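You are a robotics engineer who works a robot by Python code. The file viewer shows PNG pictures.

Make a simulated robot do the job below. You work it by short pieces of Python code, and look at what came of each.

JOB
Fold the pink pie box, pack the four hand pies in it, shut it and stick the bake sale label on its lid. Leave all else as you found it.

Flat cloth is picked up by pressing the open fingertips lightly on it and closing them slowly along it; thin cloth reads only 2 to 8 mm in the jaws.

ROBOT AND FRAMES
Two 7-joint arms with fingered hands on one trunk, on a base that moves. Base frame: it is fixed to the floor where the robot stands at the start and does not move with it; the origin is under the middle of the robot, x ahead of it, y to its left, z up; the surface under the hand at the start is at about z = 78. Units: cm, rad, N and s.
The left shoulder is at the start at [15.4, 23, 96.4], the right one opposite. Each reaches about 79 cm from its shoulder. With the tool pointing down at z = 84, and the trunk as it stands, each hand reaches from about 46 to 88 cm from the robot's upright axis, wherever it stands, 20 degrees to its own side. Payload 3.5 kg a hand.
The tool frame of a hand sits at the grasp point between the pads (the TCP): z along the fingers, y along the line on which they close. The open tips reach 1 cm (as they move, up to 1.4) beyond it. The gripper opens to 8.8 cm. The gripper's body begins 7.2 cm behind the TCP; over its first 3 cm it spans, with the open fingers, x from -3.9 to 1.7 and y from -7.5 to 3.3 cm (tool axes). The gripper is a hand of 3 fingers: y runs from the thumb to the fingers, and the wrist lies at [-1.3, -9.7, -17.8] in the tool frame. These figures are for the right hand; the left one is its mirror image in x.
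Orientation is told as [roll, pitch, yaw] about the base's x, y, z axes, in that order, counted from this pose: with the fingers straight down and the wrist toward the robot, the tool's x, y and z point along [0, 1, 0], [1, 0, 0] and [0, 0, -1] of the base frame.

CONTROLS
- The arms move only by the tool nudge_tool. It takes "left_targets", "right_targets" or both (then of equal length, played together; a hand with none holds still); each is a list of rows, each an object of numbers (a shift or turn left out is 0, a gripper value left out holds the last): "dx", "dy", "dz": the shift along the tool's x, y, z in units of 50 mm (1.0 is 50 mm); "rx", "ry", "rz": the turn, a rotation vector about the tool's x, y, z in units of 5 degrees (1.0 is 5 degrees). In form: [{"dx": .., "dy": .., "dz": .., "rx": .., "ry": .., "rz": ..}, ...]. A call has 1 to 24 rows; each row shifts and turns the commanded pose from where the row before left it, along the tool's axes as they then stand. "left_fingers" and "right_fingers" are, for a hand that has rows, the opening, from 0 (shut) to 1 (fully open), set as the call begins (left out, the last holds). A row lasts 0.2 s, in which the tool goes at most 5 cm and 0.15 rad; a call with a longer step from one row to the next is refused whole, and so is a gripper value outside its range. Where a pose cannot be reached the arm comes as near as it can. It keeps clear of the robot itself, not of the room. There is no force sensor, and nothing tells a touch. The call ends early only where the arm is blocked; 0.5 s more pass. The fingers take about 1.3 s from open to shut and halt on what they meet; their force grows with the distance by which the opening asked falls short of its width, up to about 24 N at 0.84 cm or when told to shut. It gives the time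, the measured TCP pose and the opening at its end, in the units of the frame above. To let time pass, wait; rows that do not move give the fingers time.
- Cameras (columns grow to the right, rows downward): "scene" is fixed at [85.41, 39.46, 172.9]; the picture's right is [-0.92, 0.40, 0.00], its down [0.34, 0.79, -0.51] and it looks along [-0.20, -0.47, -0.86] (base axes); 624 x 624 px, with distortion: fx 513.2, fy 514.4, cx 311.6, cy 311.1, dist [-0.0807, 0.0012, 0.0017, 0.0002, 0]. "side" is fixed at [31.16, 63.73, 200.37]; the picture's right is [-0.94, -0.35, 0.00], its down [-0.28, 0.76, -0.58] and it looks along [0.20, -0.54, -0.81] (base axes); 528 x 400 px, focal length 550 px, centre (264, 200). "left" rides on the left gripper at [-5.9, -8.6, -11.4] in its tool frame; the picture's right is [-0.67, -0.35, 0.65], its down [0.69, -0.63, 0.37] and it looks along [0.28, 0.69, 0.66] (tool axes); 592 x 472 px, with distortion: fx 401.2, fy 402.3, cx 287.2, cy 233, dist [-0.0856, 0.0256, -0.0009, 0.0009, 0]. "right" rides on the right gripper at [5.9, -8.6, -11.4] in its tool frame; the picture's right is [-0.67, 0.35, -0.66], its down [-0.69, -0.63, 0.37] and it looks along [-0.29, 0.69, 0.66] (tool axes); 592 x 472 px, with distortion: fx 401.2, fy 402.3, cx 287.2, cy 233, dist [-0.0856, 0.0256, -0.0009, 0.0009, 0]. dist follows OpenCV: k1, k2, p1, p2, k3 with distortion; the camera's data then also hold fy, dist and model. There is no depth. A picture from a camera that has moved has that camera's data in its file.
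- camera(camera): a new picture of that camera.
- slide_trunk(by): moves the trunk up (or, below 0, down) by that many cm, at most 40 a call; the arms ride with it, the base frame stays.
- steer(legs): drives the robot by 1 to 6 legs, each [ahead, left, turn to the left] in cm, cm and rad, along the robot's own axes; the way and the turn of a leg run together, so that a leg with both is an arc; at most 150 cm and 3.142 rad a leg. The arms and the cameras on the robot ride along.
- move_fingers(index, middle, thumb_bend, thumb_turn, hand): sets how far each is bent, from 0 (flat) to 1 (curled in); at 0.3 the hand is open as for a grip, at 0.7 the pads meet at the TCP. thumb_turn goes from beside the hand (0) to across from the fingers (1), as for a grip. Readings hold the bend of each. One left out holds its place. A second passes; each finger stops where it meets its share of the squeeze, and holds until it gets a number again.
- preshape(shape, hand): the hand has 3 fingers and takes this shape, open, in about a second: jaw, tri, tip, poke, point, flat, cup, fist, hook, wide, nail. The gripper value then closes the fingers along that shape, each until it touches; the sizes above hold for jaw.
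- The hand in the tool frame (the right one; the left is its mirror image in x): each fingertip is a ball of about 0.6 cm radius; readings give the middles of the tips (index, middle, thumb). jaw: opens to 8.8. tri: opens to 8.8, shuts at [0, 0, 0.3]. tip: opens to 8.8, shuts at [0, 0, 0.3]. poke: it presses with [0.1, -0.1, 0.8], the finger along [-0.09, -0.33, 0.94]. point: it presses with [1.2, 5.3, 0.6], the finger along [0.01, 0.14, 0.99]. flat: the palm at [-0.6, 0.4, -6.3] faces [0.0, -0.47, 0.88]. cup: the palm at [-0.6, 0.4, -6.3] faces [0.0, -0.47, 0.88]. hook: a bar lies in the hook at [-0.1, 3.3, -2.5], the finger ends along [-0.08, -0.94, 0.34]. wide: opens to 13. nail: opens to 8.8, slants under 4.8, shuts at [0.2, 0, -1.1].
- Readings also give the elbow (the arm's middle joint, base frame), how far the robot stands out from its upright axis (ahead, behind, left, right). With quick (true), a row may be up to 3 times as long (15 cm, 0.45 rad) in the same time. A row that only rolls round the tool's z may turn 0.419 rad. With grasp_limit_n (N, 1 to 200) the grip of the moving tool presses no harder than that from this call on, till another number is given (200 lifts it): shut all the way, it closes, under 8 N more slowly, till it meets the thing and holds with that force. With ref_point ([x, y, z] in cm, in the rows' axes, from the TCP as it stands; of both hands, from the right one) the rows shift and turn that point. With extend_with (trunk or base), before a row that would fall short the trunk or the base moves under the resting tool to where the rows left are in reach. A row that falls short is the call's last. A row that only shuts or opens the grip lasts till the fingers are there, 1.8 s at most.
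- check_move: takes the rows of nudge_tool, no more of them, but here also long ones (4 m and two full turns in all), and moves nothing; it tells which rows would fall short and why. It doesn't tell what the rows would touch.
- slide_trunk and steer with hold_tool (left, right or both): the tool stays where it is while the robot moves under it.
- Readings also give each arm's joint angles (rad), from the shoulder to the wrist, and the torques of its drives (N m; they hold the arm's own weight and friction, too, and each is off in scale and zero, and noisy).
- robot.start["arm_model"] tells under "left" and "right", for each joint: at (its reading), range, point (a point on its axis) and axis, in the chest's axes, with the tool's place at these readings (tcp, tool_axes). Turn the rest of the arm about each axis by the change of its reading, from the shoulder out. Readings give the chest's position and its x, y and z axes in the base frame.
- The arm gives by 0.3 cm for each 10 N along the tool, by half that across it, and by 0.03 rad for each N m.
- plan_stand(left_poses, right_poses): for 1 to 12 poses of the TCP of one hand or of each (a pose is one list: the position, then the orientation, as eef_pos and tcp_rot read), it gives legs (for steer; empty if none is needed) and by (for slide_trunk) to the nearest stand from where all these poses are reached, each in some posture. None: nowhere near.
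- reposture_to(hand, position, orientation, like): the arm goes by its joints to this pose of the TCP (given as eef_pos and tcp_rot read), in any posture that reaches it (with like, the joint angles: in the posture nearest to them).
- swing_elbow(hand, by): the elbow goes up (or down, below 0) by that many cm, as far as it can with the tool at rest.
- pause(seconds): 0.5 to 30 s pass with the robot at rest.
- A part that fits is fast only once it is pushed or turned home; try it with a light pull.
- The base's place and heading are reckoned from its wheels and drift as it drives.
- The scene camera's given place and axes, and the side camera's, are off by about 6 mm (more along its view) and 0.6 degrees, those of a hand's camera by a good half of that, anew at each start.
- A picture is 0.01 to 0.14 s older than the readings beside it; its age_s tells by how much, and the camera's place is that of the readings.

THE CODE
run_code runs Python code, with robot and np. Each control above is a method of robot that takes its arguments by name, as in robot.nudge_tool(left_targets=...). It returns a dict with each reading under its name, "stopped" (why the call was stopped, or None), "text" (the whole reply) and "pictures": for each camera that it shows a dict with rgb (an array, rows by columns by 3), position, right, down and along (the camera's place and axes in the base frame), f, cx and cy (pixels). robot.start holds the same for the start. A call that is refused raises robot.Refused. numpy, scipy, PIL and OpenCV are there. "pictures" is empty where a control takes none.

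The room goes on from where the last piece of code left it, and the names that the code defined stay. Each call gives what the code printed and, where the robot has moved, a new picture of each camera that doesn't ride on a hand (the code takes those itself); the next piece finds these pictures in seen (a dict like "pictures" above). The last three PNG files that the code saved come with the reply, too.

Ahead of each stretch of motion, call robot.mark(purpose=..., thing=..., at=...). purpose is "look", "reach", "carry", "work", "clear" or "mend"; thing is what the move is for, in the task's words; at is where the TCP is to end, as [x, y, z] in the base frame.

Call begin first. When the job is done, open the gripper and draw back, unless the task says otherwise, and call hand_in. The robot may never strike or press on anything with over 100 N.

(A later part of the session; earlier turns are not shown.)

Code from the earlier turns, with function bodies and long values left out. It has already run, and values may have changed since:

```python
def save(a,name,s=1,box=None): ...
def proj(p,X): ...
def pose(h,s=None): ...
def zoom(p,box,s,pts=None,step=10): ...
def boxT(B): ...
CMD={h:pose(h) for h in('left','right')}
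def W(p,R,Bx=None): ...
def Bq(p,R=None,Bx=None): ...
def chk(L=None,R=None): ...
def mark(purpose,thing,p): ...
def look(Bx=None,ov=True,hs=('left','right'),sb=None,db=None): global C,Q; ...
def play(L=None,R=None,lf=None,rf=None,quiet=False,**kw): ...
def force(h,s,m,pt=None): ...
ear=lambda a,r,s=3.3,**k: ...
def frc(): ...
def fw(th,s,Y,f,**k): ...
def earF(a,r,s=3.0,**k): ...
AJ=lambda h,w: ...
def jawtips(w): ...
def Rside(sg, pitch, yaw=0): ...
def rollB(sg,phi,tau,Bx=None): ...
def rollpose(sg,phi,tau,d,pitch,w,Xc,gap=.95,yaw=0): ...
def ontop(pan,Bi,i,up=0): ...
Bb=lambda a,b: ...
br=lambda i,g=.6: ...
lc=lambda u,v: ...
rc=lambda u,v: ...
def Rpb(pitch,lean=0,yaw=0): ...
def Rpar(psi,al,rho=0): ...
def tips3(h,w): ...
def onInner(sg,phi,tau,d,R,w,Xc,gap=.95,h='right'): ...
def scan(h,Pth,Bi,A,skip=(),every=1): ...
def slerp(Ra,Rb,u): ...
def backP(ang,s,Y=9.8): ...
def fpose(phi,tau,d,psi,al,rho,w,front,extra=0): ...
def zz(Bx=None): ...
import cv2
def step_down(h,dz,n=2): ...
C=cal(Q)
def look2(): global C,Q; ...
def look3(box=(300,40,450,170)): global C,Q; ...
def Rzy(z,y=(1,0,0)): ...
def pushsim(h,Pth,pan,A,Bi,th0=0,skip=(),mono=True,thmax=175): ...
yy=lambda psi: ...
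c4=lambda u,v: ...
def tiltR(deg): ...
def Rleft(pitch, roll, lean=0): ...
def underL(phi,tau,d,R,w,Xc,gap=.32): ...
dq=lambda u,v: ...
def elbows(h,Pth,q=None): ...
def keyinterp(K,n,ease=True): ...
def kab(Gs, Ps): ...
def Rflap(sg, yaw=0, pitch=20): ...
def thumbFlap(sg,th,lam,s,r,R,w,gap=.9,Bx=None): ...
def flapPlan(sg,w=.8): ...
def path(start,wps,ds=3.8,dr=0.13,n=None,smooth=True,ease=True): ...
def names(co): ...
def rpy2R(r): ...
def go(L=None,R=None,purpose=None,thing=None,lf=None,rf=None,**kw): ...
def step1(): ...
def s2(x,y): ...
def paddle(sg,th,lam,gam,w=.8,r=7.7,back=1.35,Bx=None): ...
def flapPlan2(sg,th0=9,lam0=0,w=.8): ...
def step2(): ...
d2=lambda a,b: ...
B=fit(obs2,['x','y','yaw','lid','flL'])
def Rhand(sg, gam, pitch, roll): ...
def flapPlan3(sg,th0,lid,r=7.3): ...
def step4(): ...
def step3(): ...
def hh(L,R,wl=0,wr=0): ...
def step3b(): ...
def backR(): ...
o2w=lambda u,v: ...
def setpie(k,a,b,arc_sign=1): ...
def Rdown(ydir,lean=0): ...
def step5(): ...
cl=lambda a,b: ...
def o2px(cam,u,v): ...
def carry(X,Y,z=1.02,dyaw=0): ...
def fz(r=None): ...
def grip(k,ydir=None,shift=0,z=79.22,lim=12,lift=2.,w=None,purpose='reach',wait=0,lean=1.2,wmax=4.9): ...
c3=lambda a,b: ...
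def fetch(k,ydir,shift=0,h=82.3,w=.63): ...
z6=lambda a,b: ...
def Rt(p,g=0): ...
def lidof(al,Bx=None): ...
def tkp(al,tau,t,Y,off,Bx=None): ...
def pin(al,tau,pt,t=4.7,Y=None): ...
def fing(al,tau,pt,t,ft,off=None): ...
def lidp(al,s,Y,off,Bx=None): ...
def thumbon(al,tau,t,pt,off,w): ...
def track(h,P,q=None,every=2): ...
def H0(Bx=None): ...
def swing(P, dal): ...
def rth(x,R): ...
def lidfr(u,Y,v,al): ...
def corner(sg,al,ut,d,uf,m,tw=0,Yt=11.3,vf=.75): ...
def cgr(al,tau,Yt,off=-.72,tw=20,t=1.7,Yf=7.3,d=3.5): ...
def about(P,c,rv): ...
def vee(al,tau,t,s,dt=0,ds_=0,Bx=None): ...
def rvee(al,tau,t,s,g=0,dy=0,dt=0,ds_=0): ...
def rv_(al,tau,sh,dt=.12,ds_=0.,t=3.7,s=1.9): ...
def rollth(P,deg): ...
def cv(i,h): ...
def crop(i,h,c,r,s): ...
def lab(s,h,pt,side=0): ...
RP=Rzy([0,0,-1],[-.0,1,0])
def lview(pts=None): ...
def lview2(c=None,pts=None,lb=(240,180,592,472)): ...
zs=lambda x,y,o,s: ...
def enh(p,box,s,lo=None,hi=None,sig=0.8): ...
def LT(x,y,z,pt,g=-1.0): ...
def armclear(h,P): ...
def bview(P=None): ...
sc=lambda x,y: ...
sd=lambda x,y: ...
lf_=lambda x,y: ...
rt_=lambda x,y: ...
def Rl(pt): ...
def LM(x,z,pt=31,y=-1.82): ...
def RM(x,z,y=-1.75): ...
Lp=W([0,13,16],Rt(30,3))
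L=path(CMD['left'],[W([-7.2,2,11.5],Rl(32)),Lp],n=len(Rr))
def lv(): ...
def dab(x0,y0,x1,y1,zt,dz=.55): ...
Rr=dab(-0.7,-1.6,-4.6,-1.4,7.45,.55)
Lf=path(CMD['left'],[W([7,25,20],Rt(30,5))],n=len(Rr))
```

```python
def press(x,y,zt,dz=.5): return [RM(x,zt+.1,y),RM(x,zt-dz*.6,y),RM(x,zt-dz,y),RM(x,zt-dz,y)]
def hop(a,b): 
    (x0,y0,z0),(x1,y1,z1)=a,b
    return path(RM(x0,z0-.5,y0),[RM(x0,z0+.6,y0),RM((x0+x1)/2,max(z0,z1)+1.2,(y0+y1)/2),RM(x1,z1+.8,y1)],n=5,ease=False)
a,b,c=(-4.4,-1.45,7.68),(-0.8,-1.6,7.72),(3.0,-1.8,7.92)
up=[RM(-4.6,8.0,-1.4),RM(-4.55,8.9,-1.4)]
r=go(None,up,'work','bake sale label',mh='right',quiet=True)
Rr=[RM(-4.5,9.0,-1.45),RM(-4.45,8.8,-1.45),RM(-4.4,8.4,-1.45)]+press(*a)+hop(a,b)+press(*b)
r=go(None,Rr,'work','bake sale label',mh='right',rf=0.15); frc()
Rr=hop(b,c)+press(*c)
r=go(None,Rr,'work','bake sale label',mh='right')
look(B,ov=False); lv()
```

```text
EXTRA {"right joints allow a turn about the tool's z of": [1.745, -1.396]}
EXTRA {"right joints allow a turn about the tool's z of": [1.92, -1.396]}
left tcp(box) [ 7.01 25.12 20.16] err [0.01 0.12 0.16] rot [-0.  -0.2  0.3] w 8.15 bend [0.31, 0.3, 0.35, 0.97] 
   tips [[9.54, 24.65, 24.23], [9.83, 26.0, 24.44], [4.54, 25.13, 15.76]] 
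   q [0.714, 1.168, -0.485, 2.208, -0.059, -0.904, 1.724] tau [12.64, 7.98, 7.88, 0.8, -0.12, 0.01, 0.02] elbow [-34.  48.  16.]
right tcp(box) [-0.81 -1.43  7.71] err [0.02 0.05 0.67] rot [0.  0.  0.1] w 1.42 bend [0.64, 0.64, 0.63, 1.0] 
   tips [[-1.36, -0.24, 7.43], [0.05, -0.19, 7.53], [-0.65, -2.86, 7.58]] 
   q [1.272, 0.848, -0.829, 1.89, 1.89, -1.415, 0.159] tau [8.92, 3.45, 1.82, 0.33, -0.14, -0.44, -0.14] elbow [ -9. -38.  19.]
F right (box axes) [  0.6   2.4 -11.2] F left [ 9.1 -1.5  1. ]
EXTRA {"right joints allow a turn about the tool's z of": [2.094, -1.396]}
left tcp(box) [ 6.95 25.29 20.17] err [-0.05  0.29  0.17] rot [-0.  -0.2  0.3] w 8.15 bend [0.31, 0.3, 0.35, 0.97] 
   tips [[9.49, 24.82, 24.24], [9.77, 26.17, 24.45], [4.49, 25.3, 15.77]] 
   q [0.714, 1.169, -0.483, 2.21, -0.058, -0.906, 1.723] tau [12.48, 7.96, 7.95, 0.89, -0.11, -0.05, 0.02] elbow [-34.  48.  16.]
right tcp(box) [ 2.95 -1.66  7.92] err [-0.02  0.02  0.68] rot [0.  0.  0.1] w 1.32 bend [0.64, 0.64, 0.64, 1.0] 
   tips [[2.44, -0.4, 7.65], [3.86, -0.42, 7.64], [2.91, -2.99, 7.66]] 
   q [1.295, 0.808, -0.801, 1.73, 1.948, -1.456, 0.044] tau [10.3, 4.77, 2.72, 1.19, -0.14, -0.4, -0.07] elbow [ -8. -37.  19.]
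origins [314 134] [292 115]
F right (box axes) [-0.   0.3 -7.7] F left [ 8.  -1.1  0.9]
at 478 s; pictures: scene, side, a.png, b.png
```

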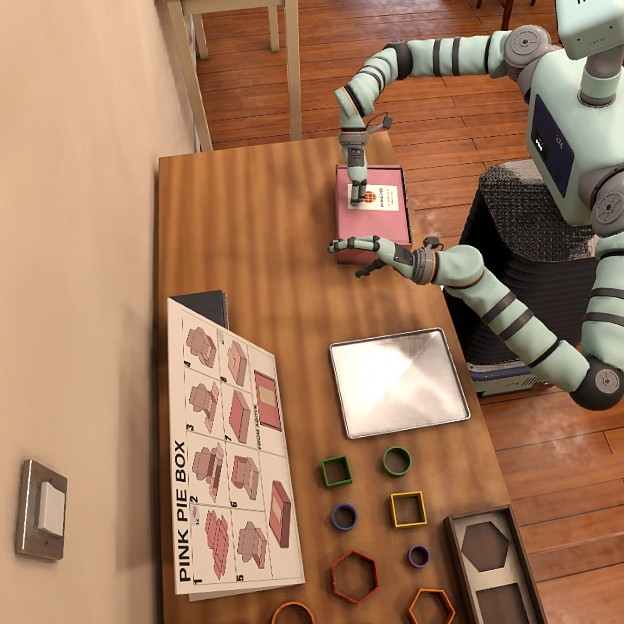

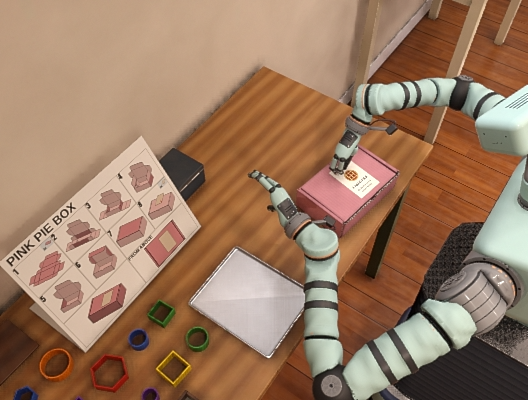

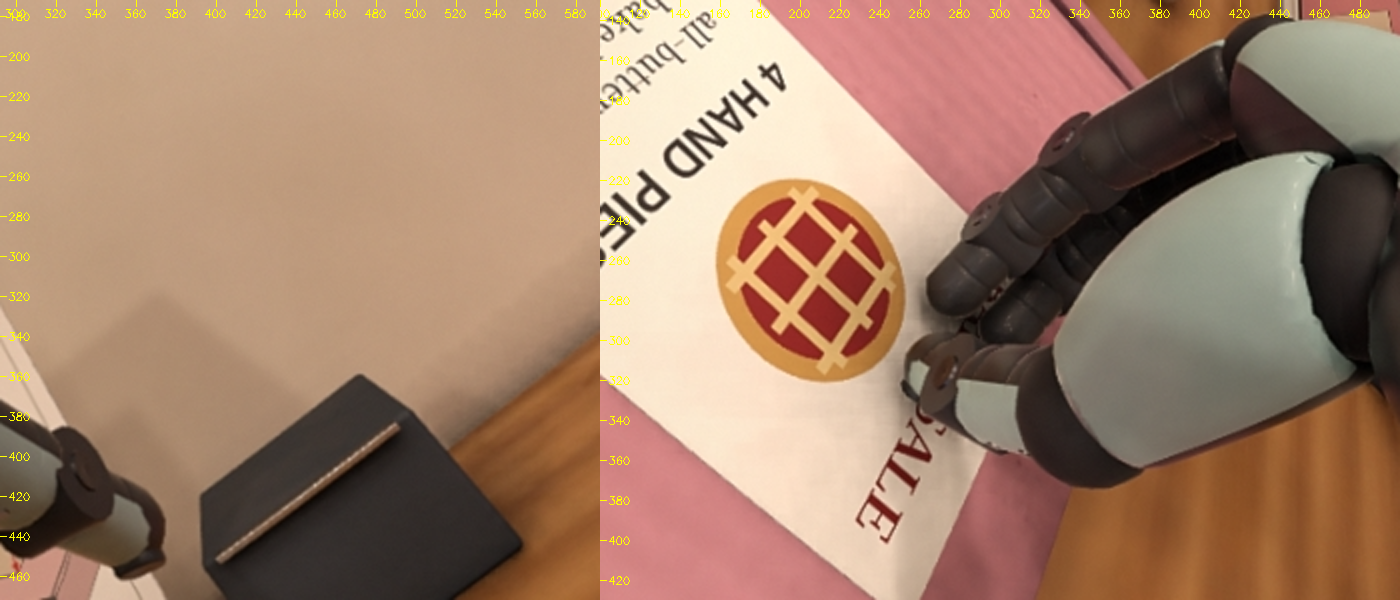

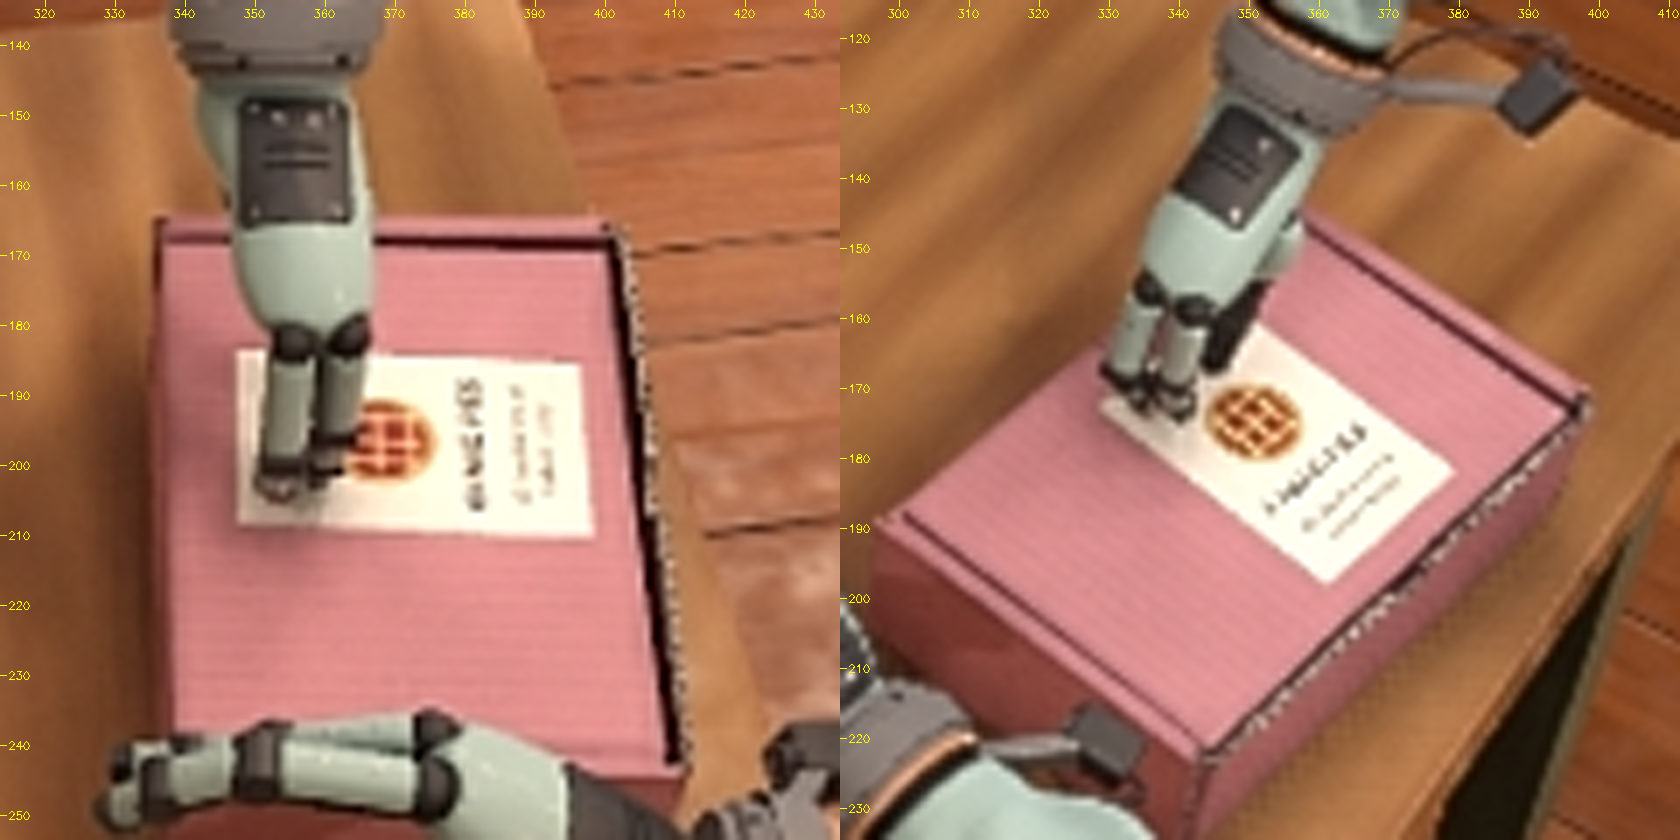

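```python
fin=W([3,-21,21],RP)
Rr=path(CMD['right'],[RM(3.0,10.5,-1.9),RM(3.0,15,-8),fin],ds=2.6)
import io,contextlib
chk(None,Rr)
mark('clear','bake sale label',fin[0])
r=play(None,Rr[:2],quiet=True)
r=play(None,Rr[2:],rf=1.0)
look(B,ov=False)
save(zoom(C['right'],(0,0,592,472),2,step=0),'a.png'); bview(None)
```

```text
every row is in reach
right fingertips at the last pose, as now bent (base frame): [[36.5, -47.8, 99.3], [37.8, -48.4, 99.3], [35.8, -50.6, 99.4]]
EXTRA {"right joints allow a turn about the tool's z of": [2.793, -1.222]}
EXTRA {"right joints allow a turn about the tool's z of": [2.967, -0.349]}
left tcp(box) [ 7.02 25.21 20.16] err [0.02 0.21 0.16] rot [-0.1 -0.1  0.2] w 8.15 bend [0.31, 0.3, 0.35, 0.97] 
   tips [[9.56, 24.74, 24.23], [9.85, 26.09, 24.44], [4.55, 25.22, 15.76]] 
   q [0.716, 1.169, -0.483, 2.211, -0.056, -0.906, 1.723] tau [12.48, 7.98, 8.03, 1.05, -0.08, -0.13, 0.05] elbow [-34.  48.  16.]
right tcp(box) [  2.92 -21.    21.1 ] err [-0.08 -0.    0.1 ] rot [0.2 0.  0.2] w 8.66 bend [0.31, 0.3, 0.3, 0.97] 
   tips [[2.44, -16.3, 20.82], [3.83, -15.99, 20.85], [2.97, -26.01, 20.97]] 
   q [1.269, 1.37, -0.555, 1.773, 2.592, -1.726, -0.138] tau [10.78, 6.46, 5.43, -0.2, 0.23, 0.24, 0.01] elbow [-16. -49.  29.]
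origins [314 134] [292 115]
at 486 s; pictures: scene, side, a.png, b.png
```

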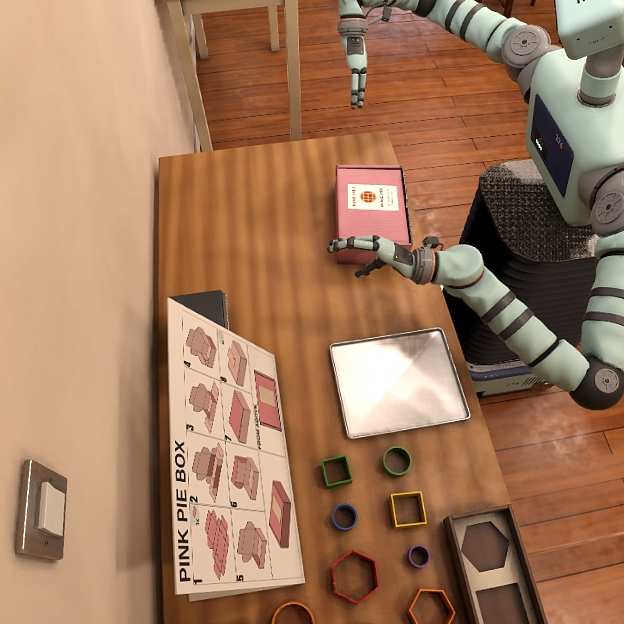

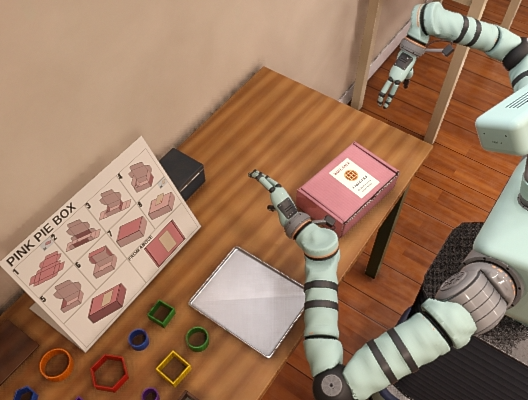

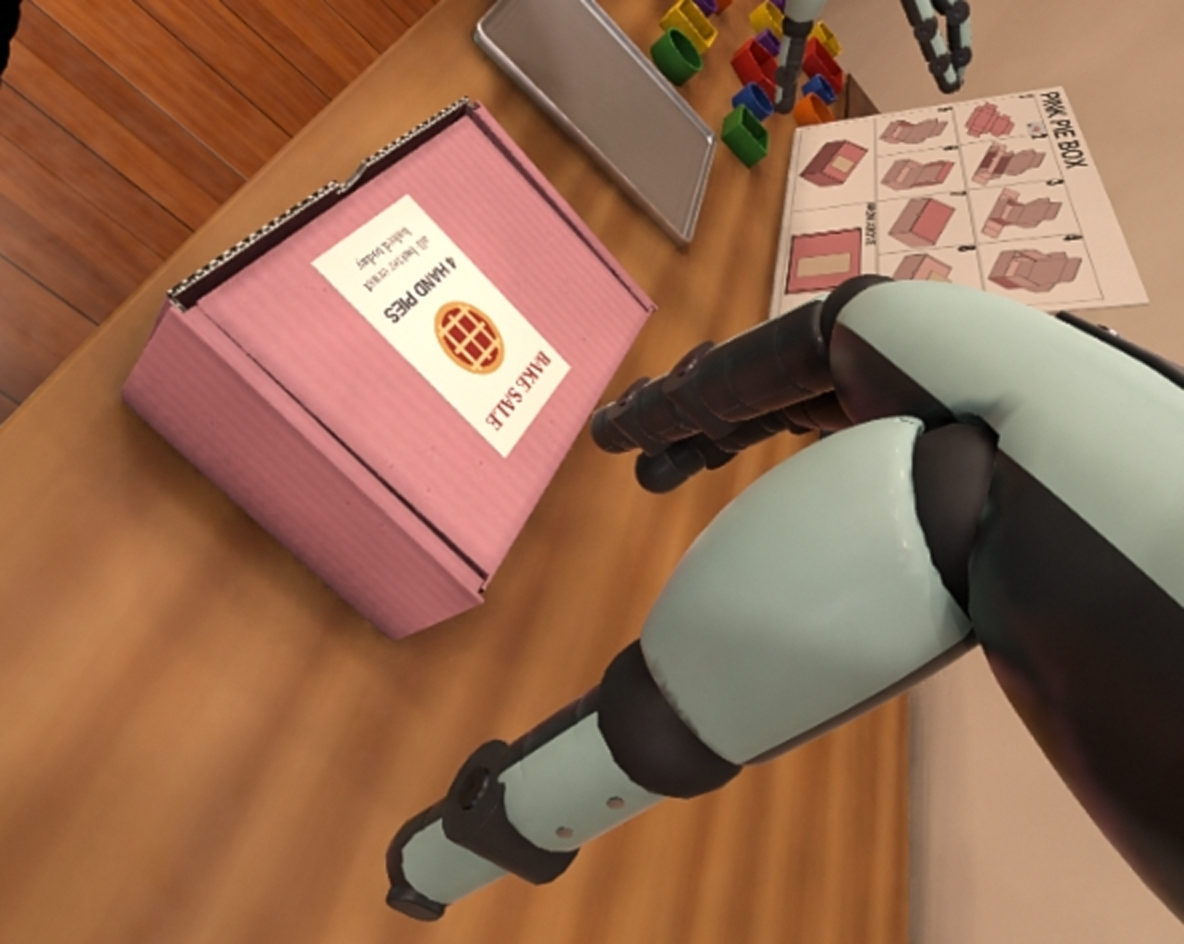

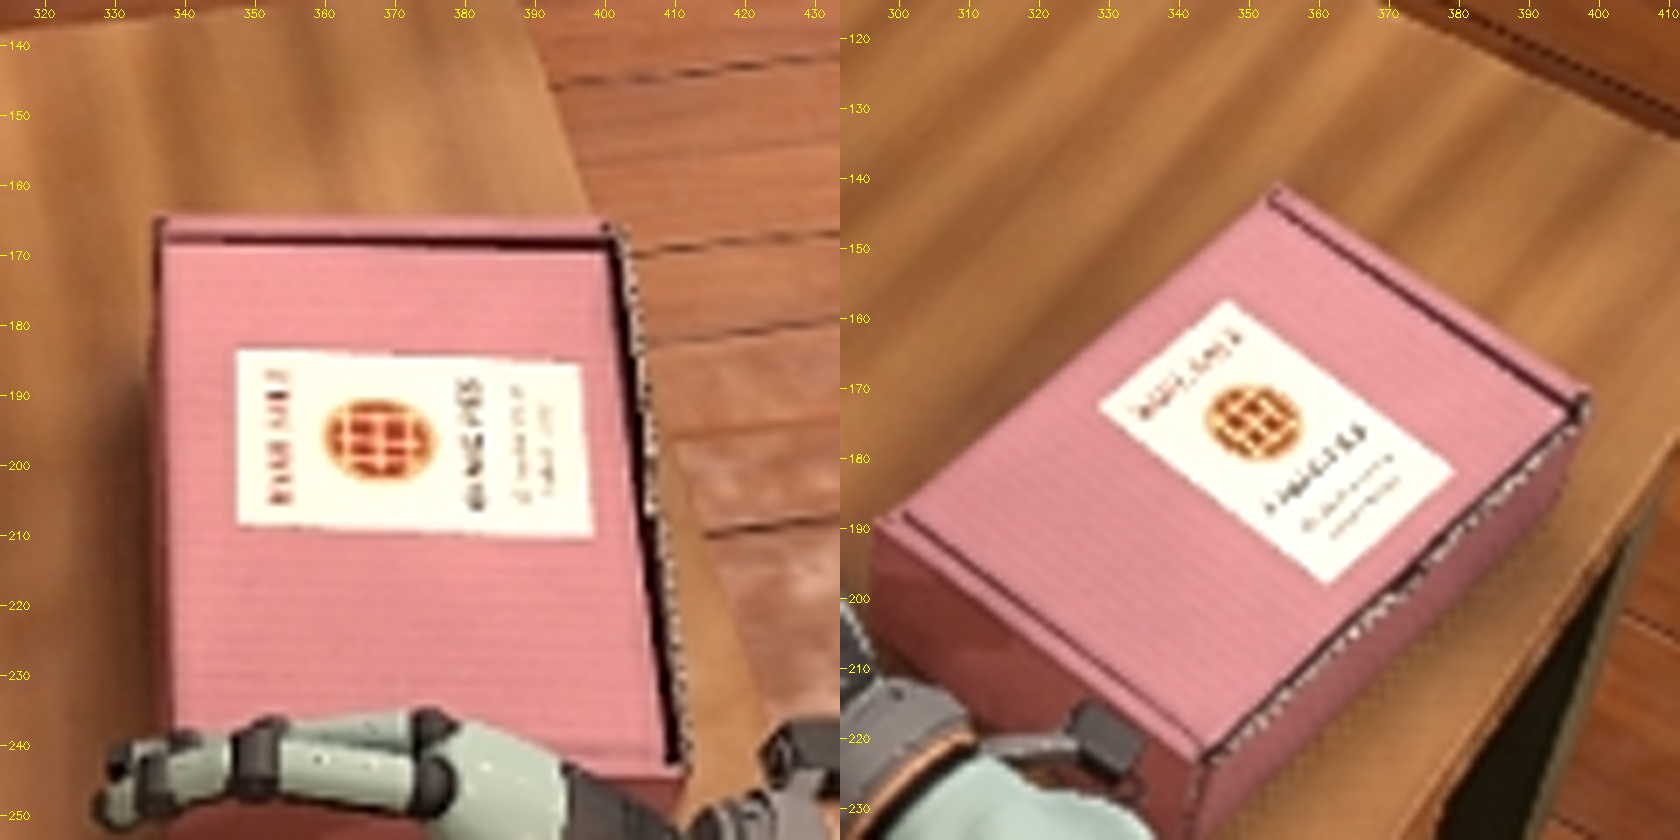

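```python
s0=robot.start['pictures']
pd=lambda i,H:np.pad(i,((0,H-len(i)),(0,0),(0,0)))
save(np.vstack([np.hstack([s0['scene']['rgb'],C['scene']['rgb']]),np.pad(np.hstack([s0['side']['rgb'],C['side']['rgb']]),((0,0),(0,192),(0,0)))]),'a.png')
# top view of the lid, front at the bottom
g=np.array([[x,y,6.85] for x in np.linspace(11,-11,440) for y in np.linspace(15,-15,600)])
M=boxT(B); uv=proj(C['right'],g@M[:3,:3].T+M[:3,3]).reshape(440,600,2).astype(np.float32)
top=cv2.remap(np.ascontiguousarray(C['right']['rgb']),uv[...,0],uv[...,1],cv2.INTER_CUBIC)
cd=np.ascontiguousarray(np.rot90(zoom(C['right'],(380,90,450,160),6,step=0),1))
cd2=np.ascontiguousarray(np.rot90(zoom(C['scene'],(235,360,295,440),5,step=0),-1))
save(np.hstack([top,pd(cd,440),pd(cd2,440)]),'b.png')
```

```text
at 486 s; pictures: a.png, b.png
```

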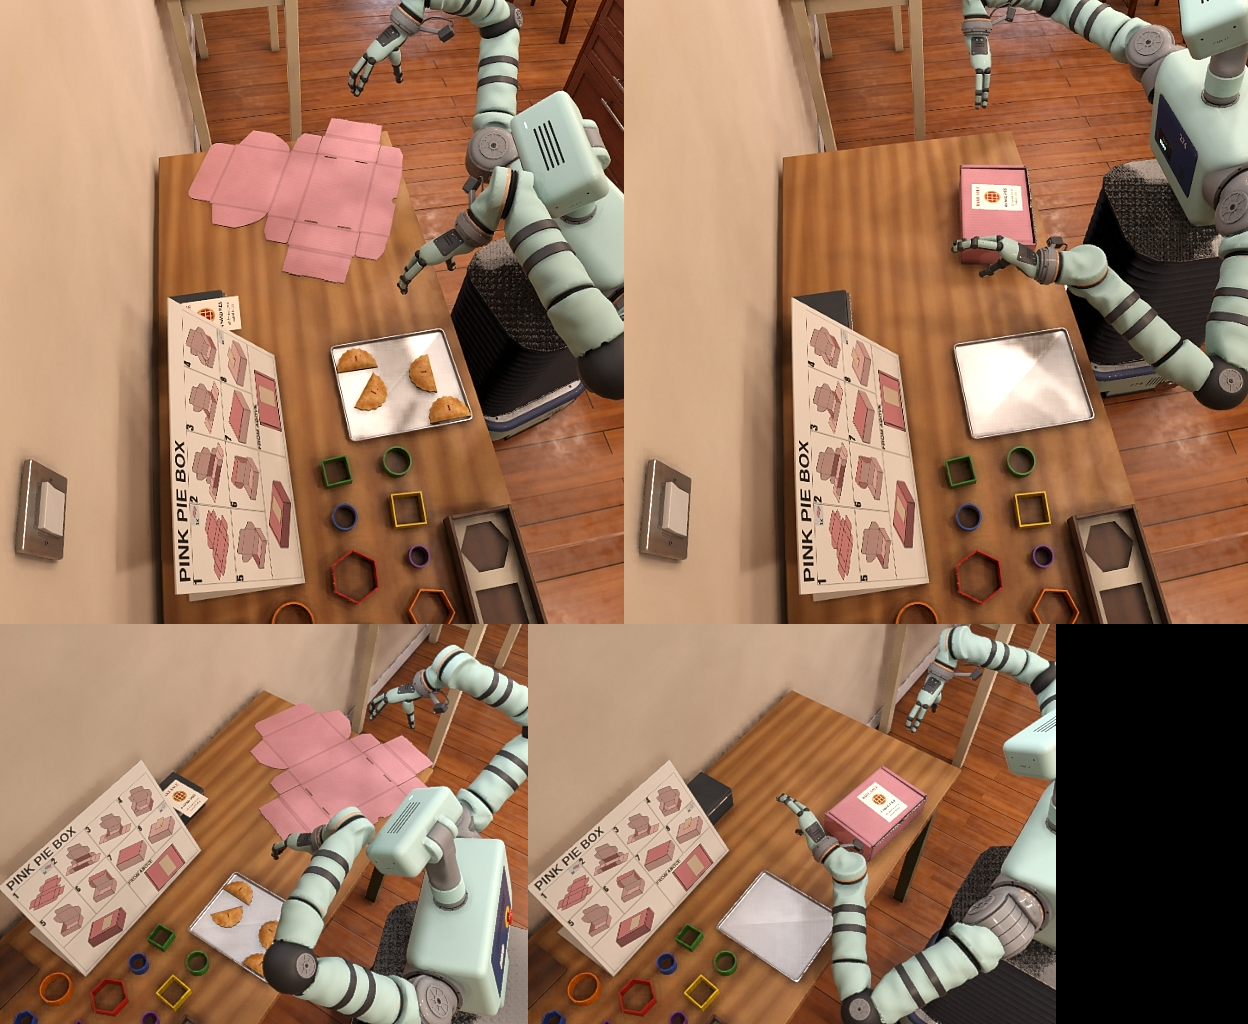

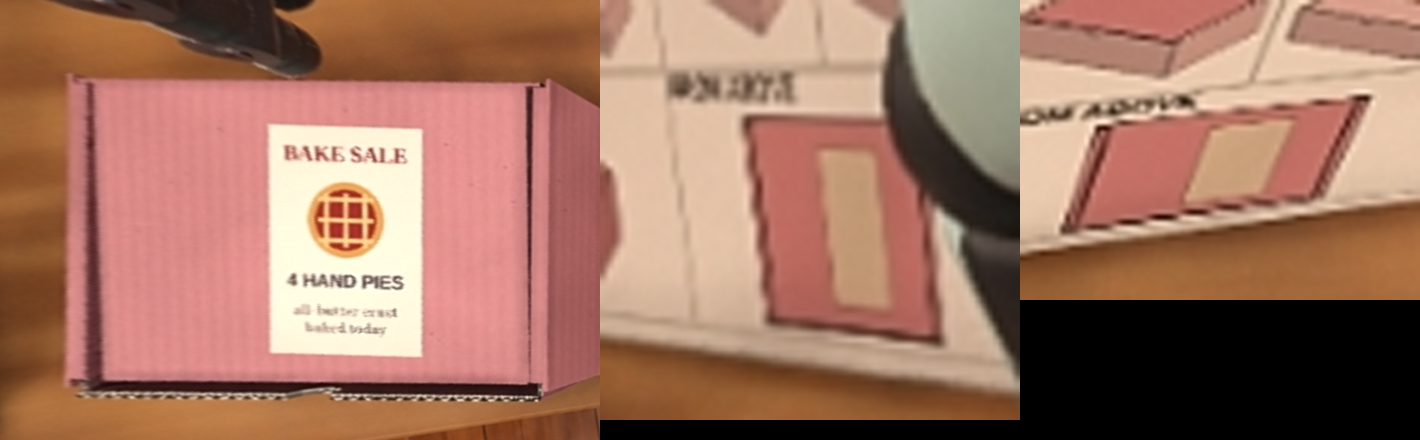

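Request:
hand_in()

```text
Handed in.
```

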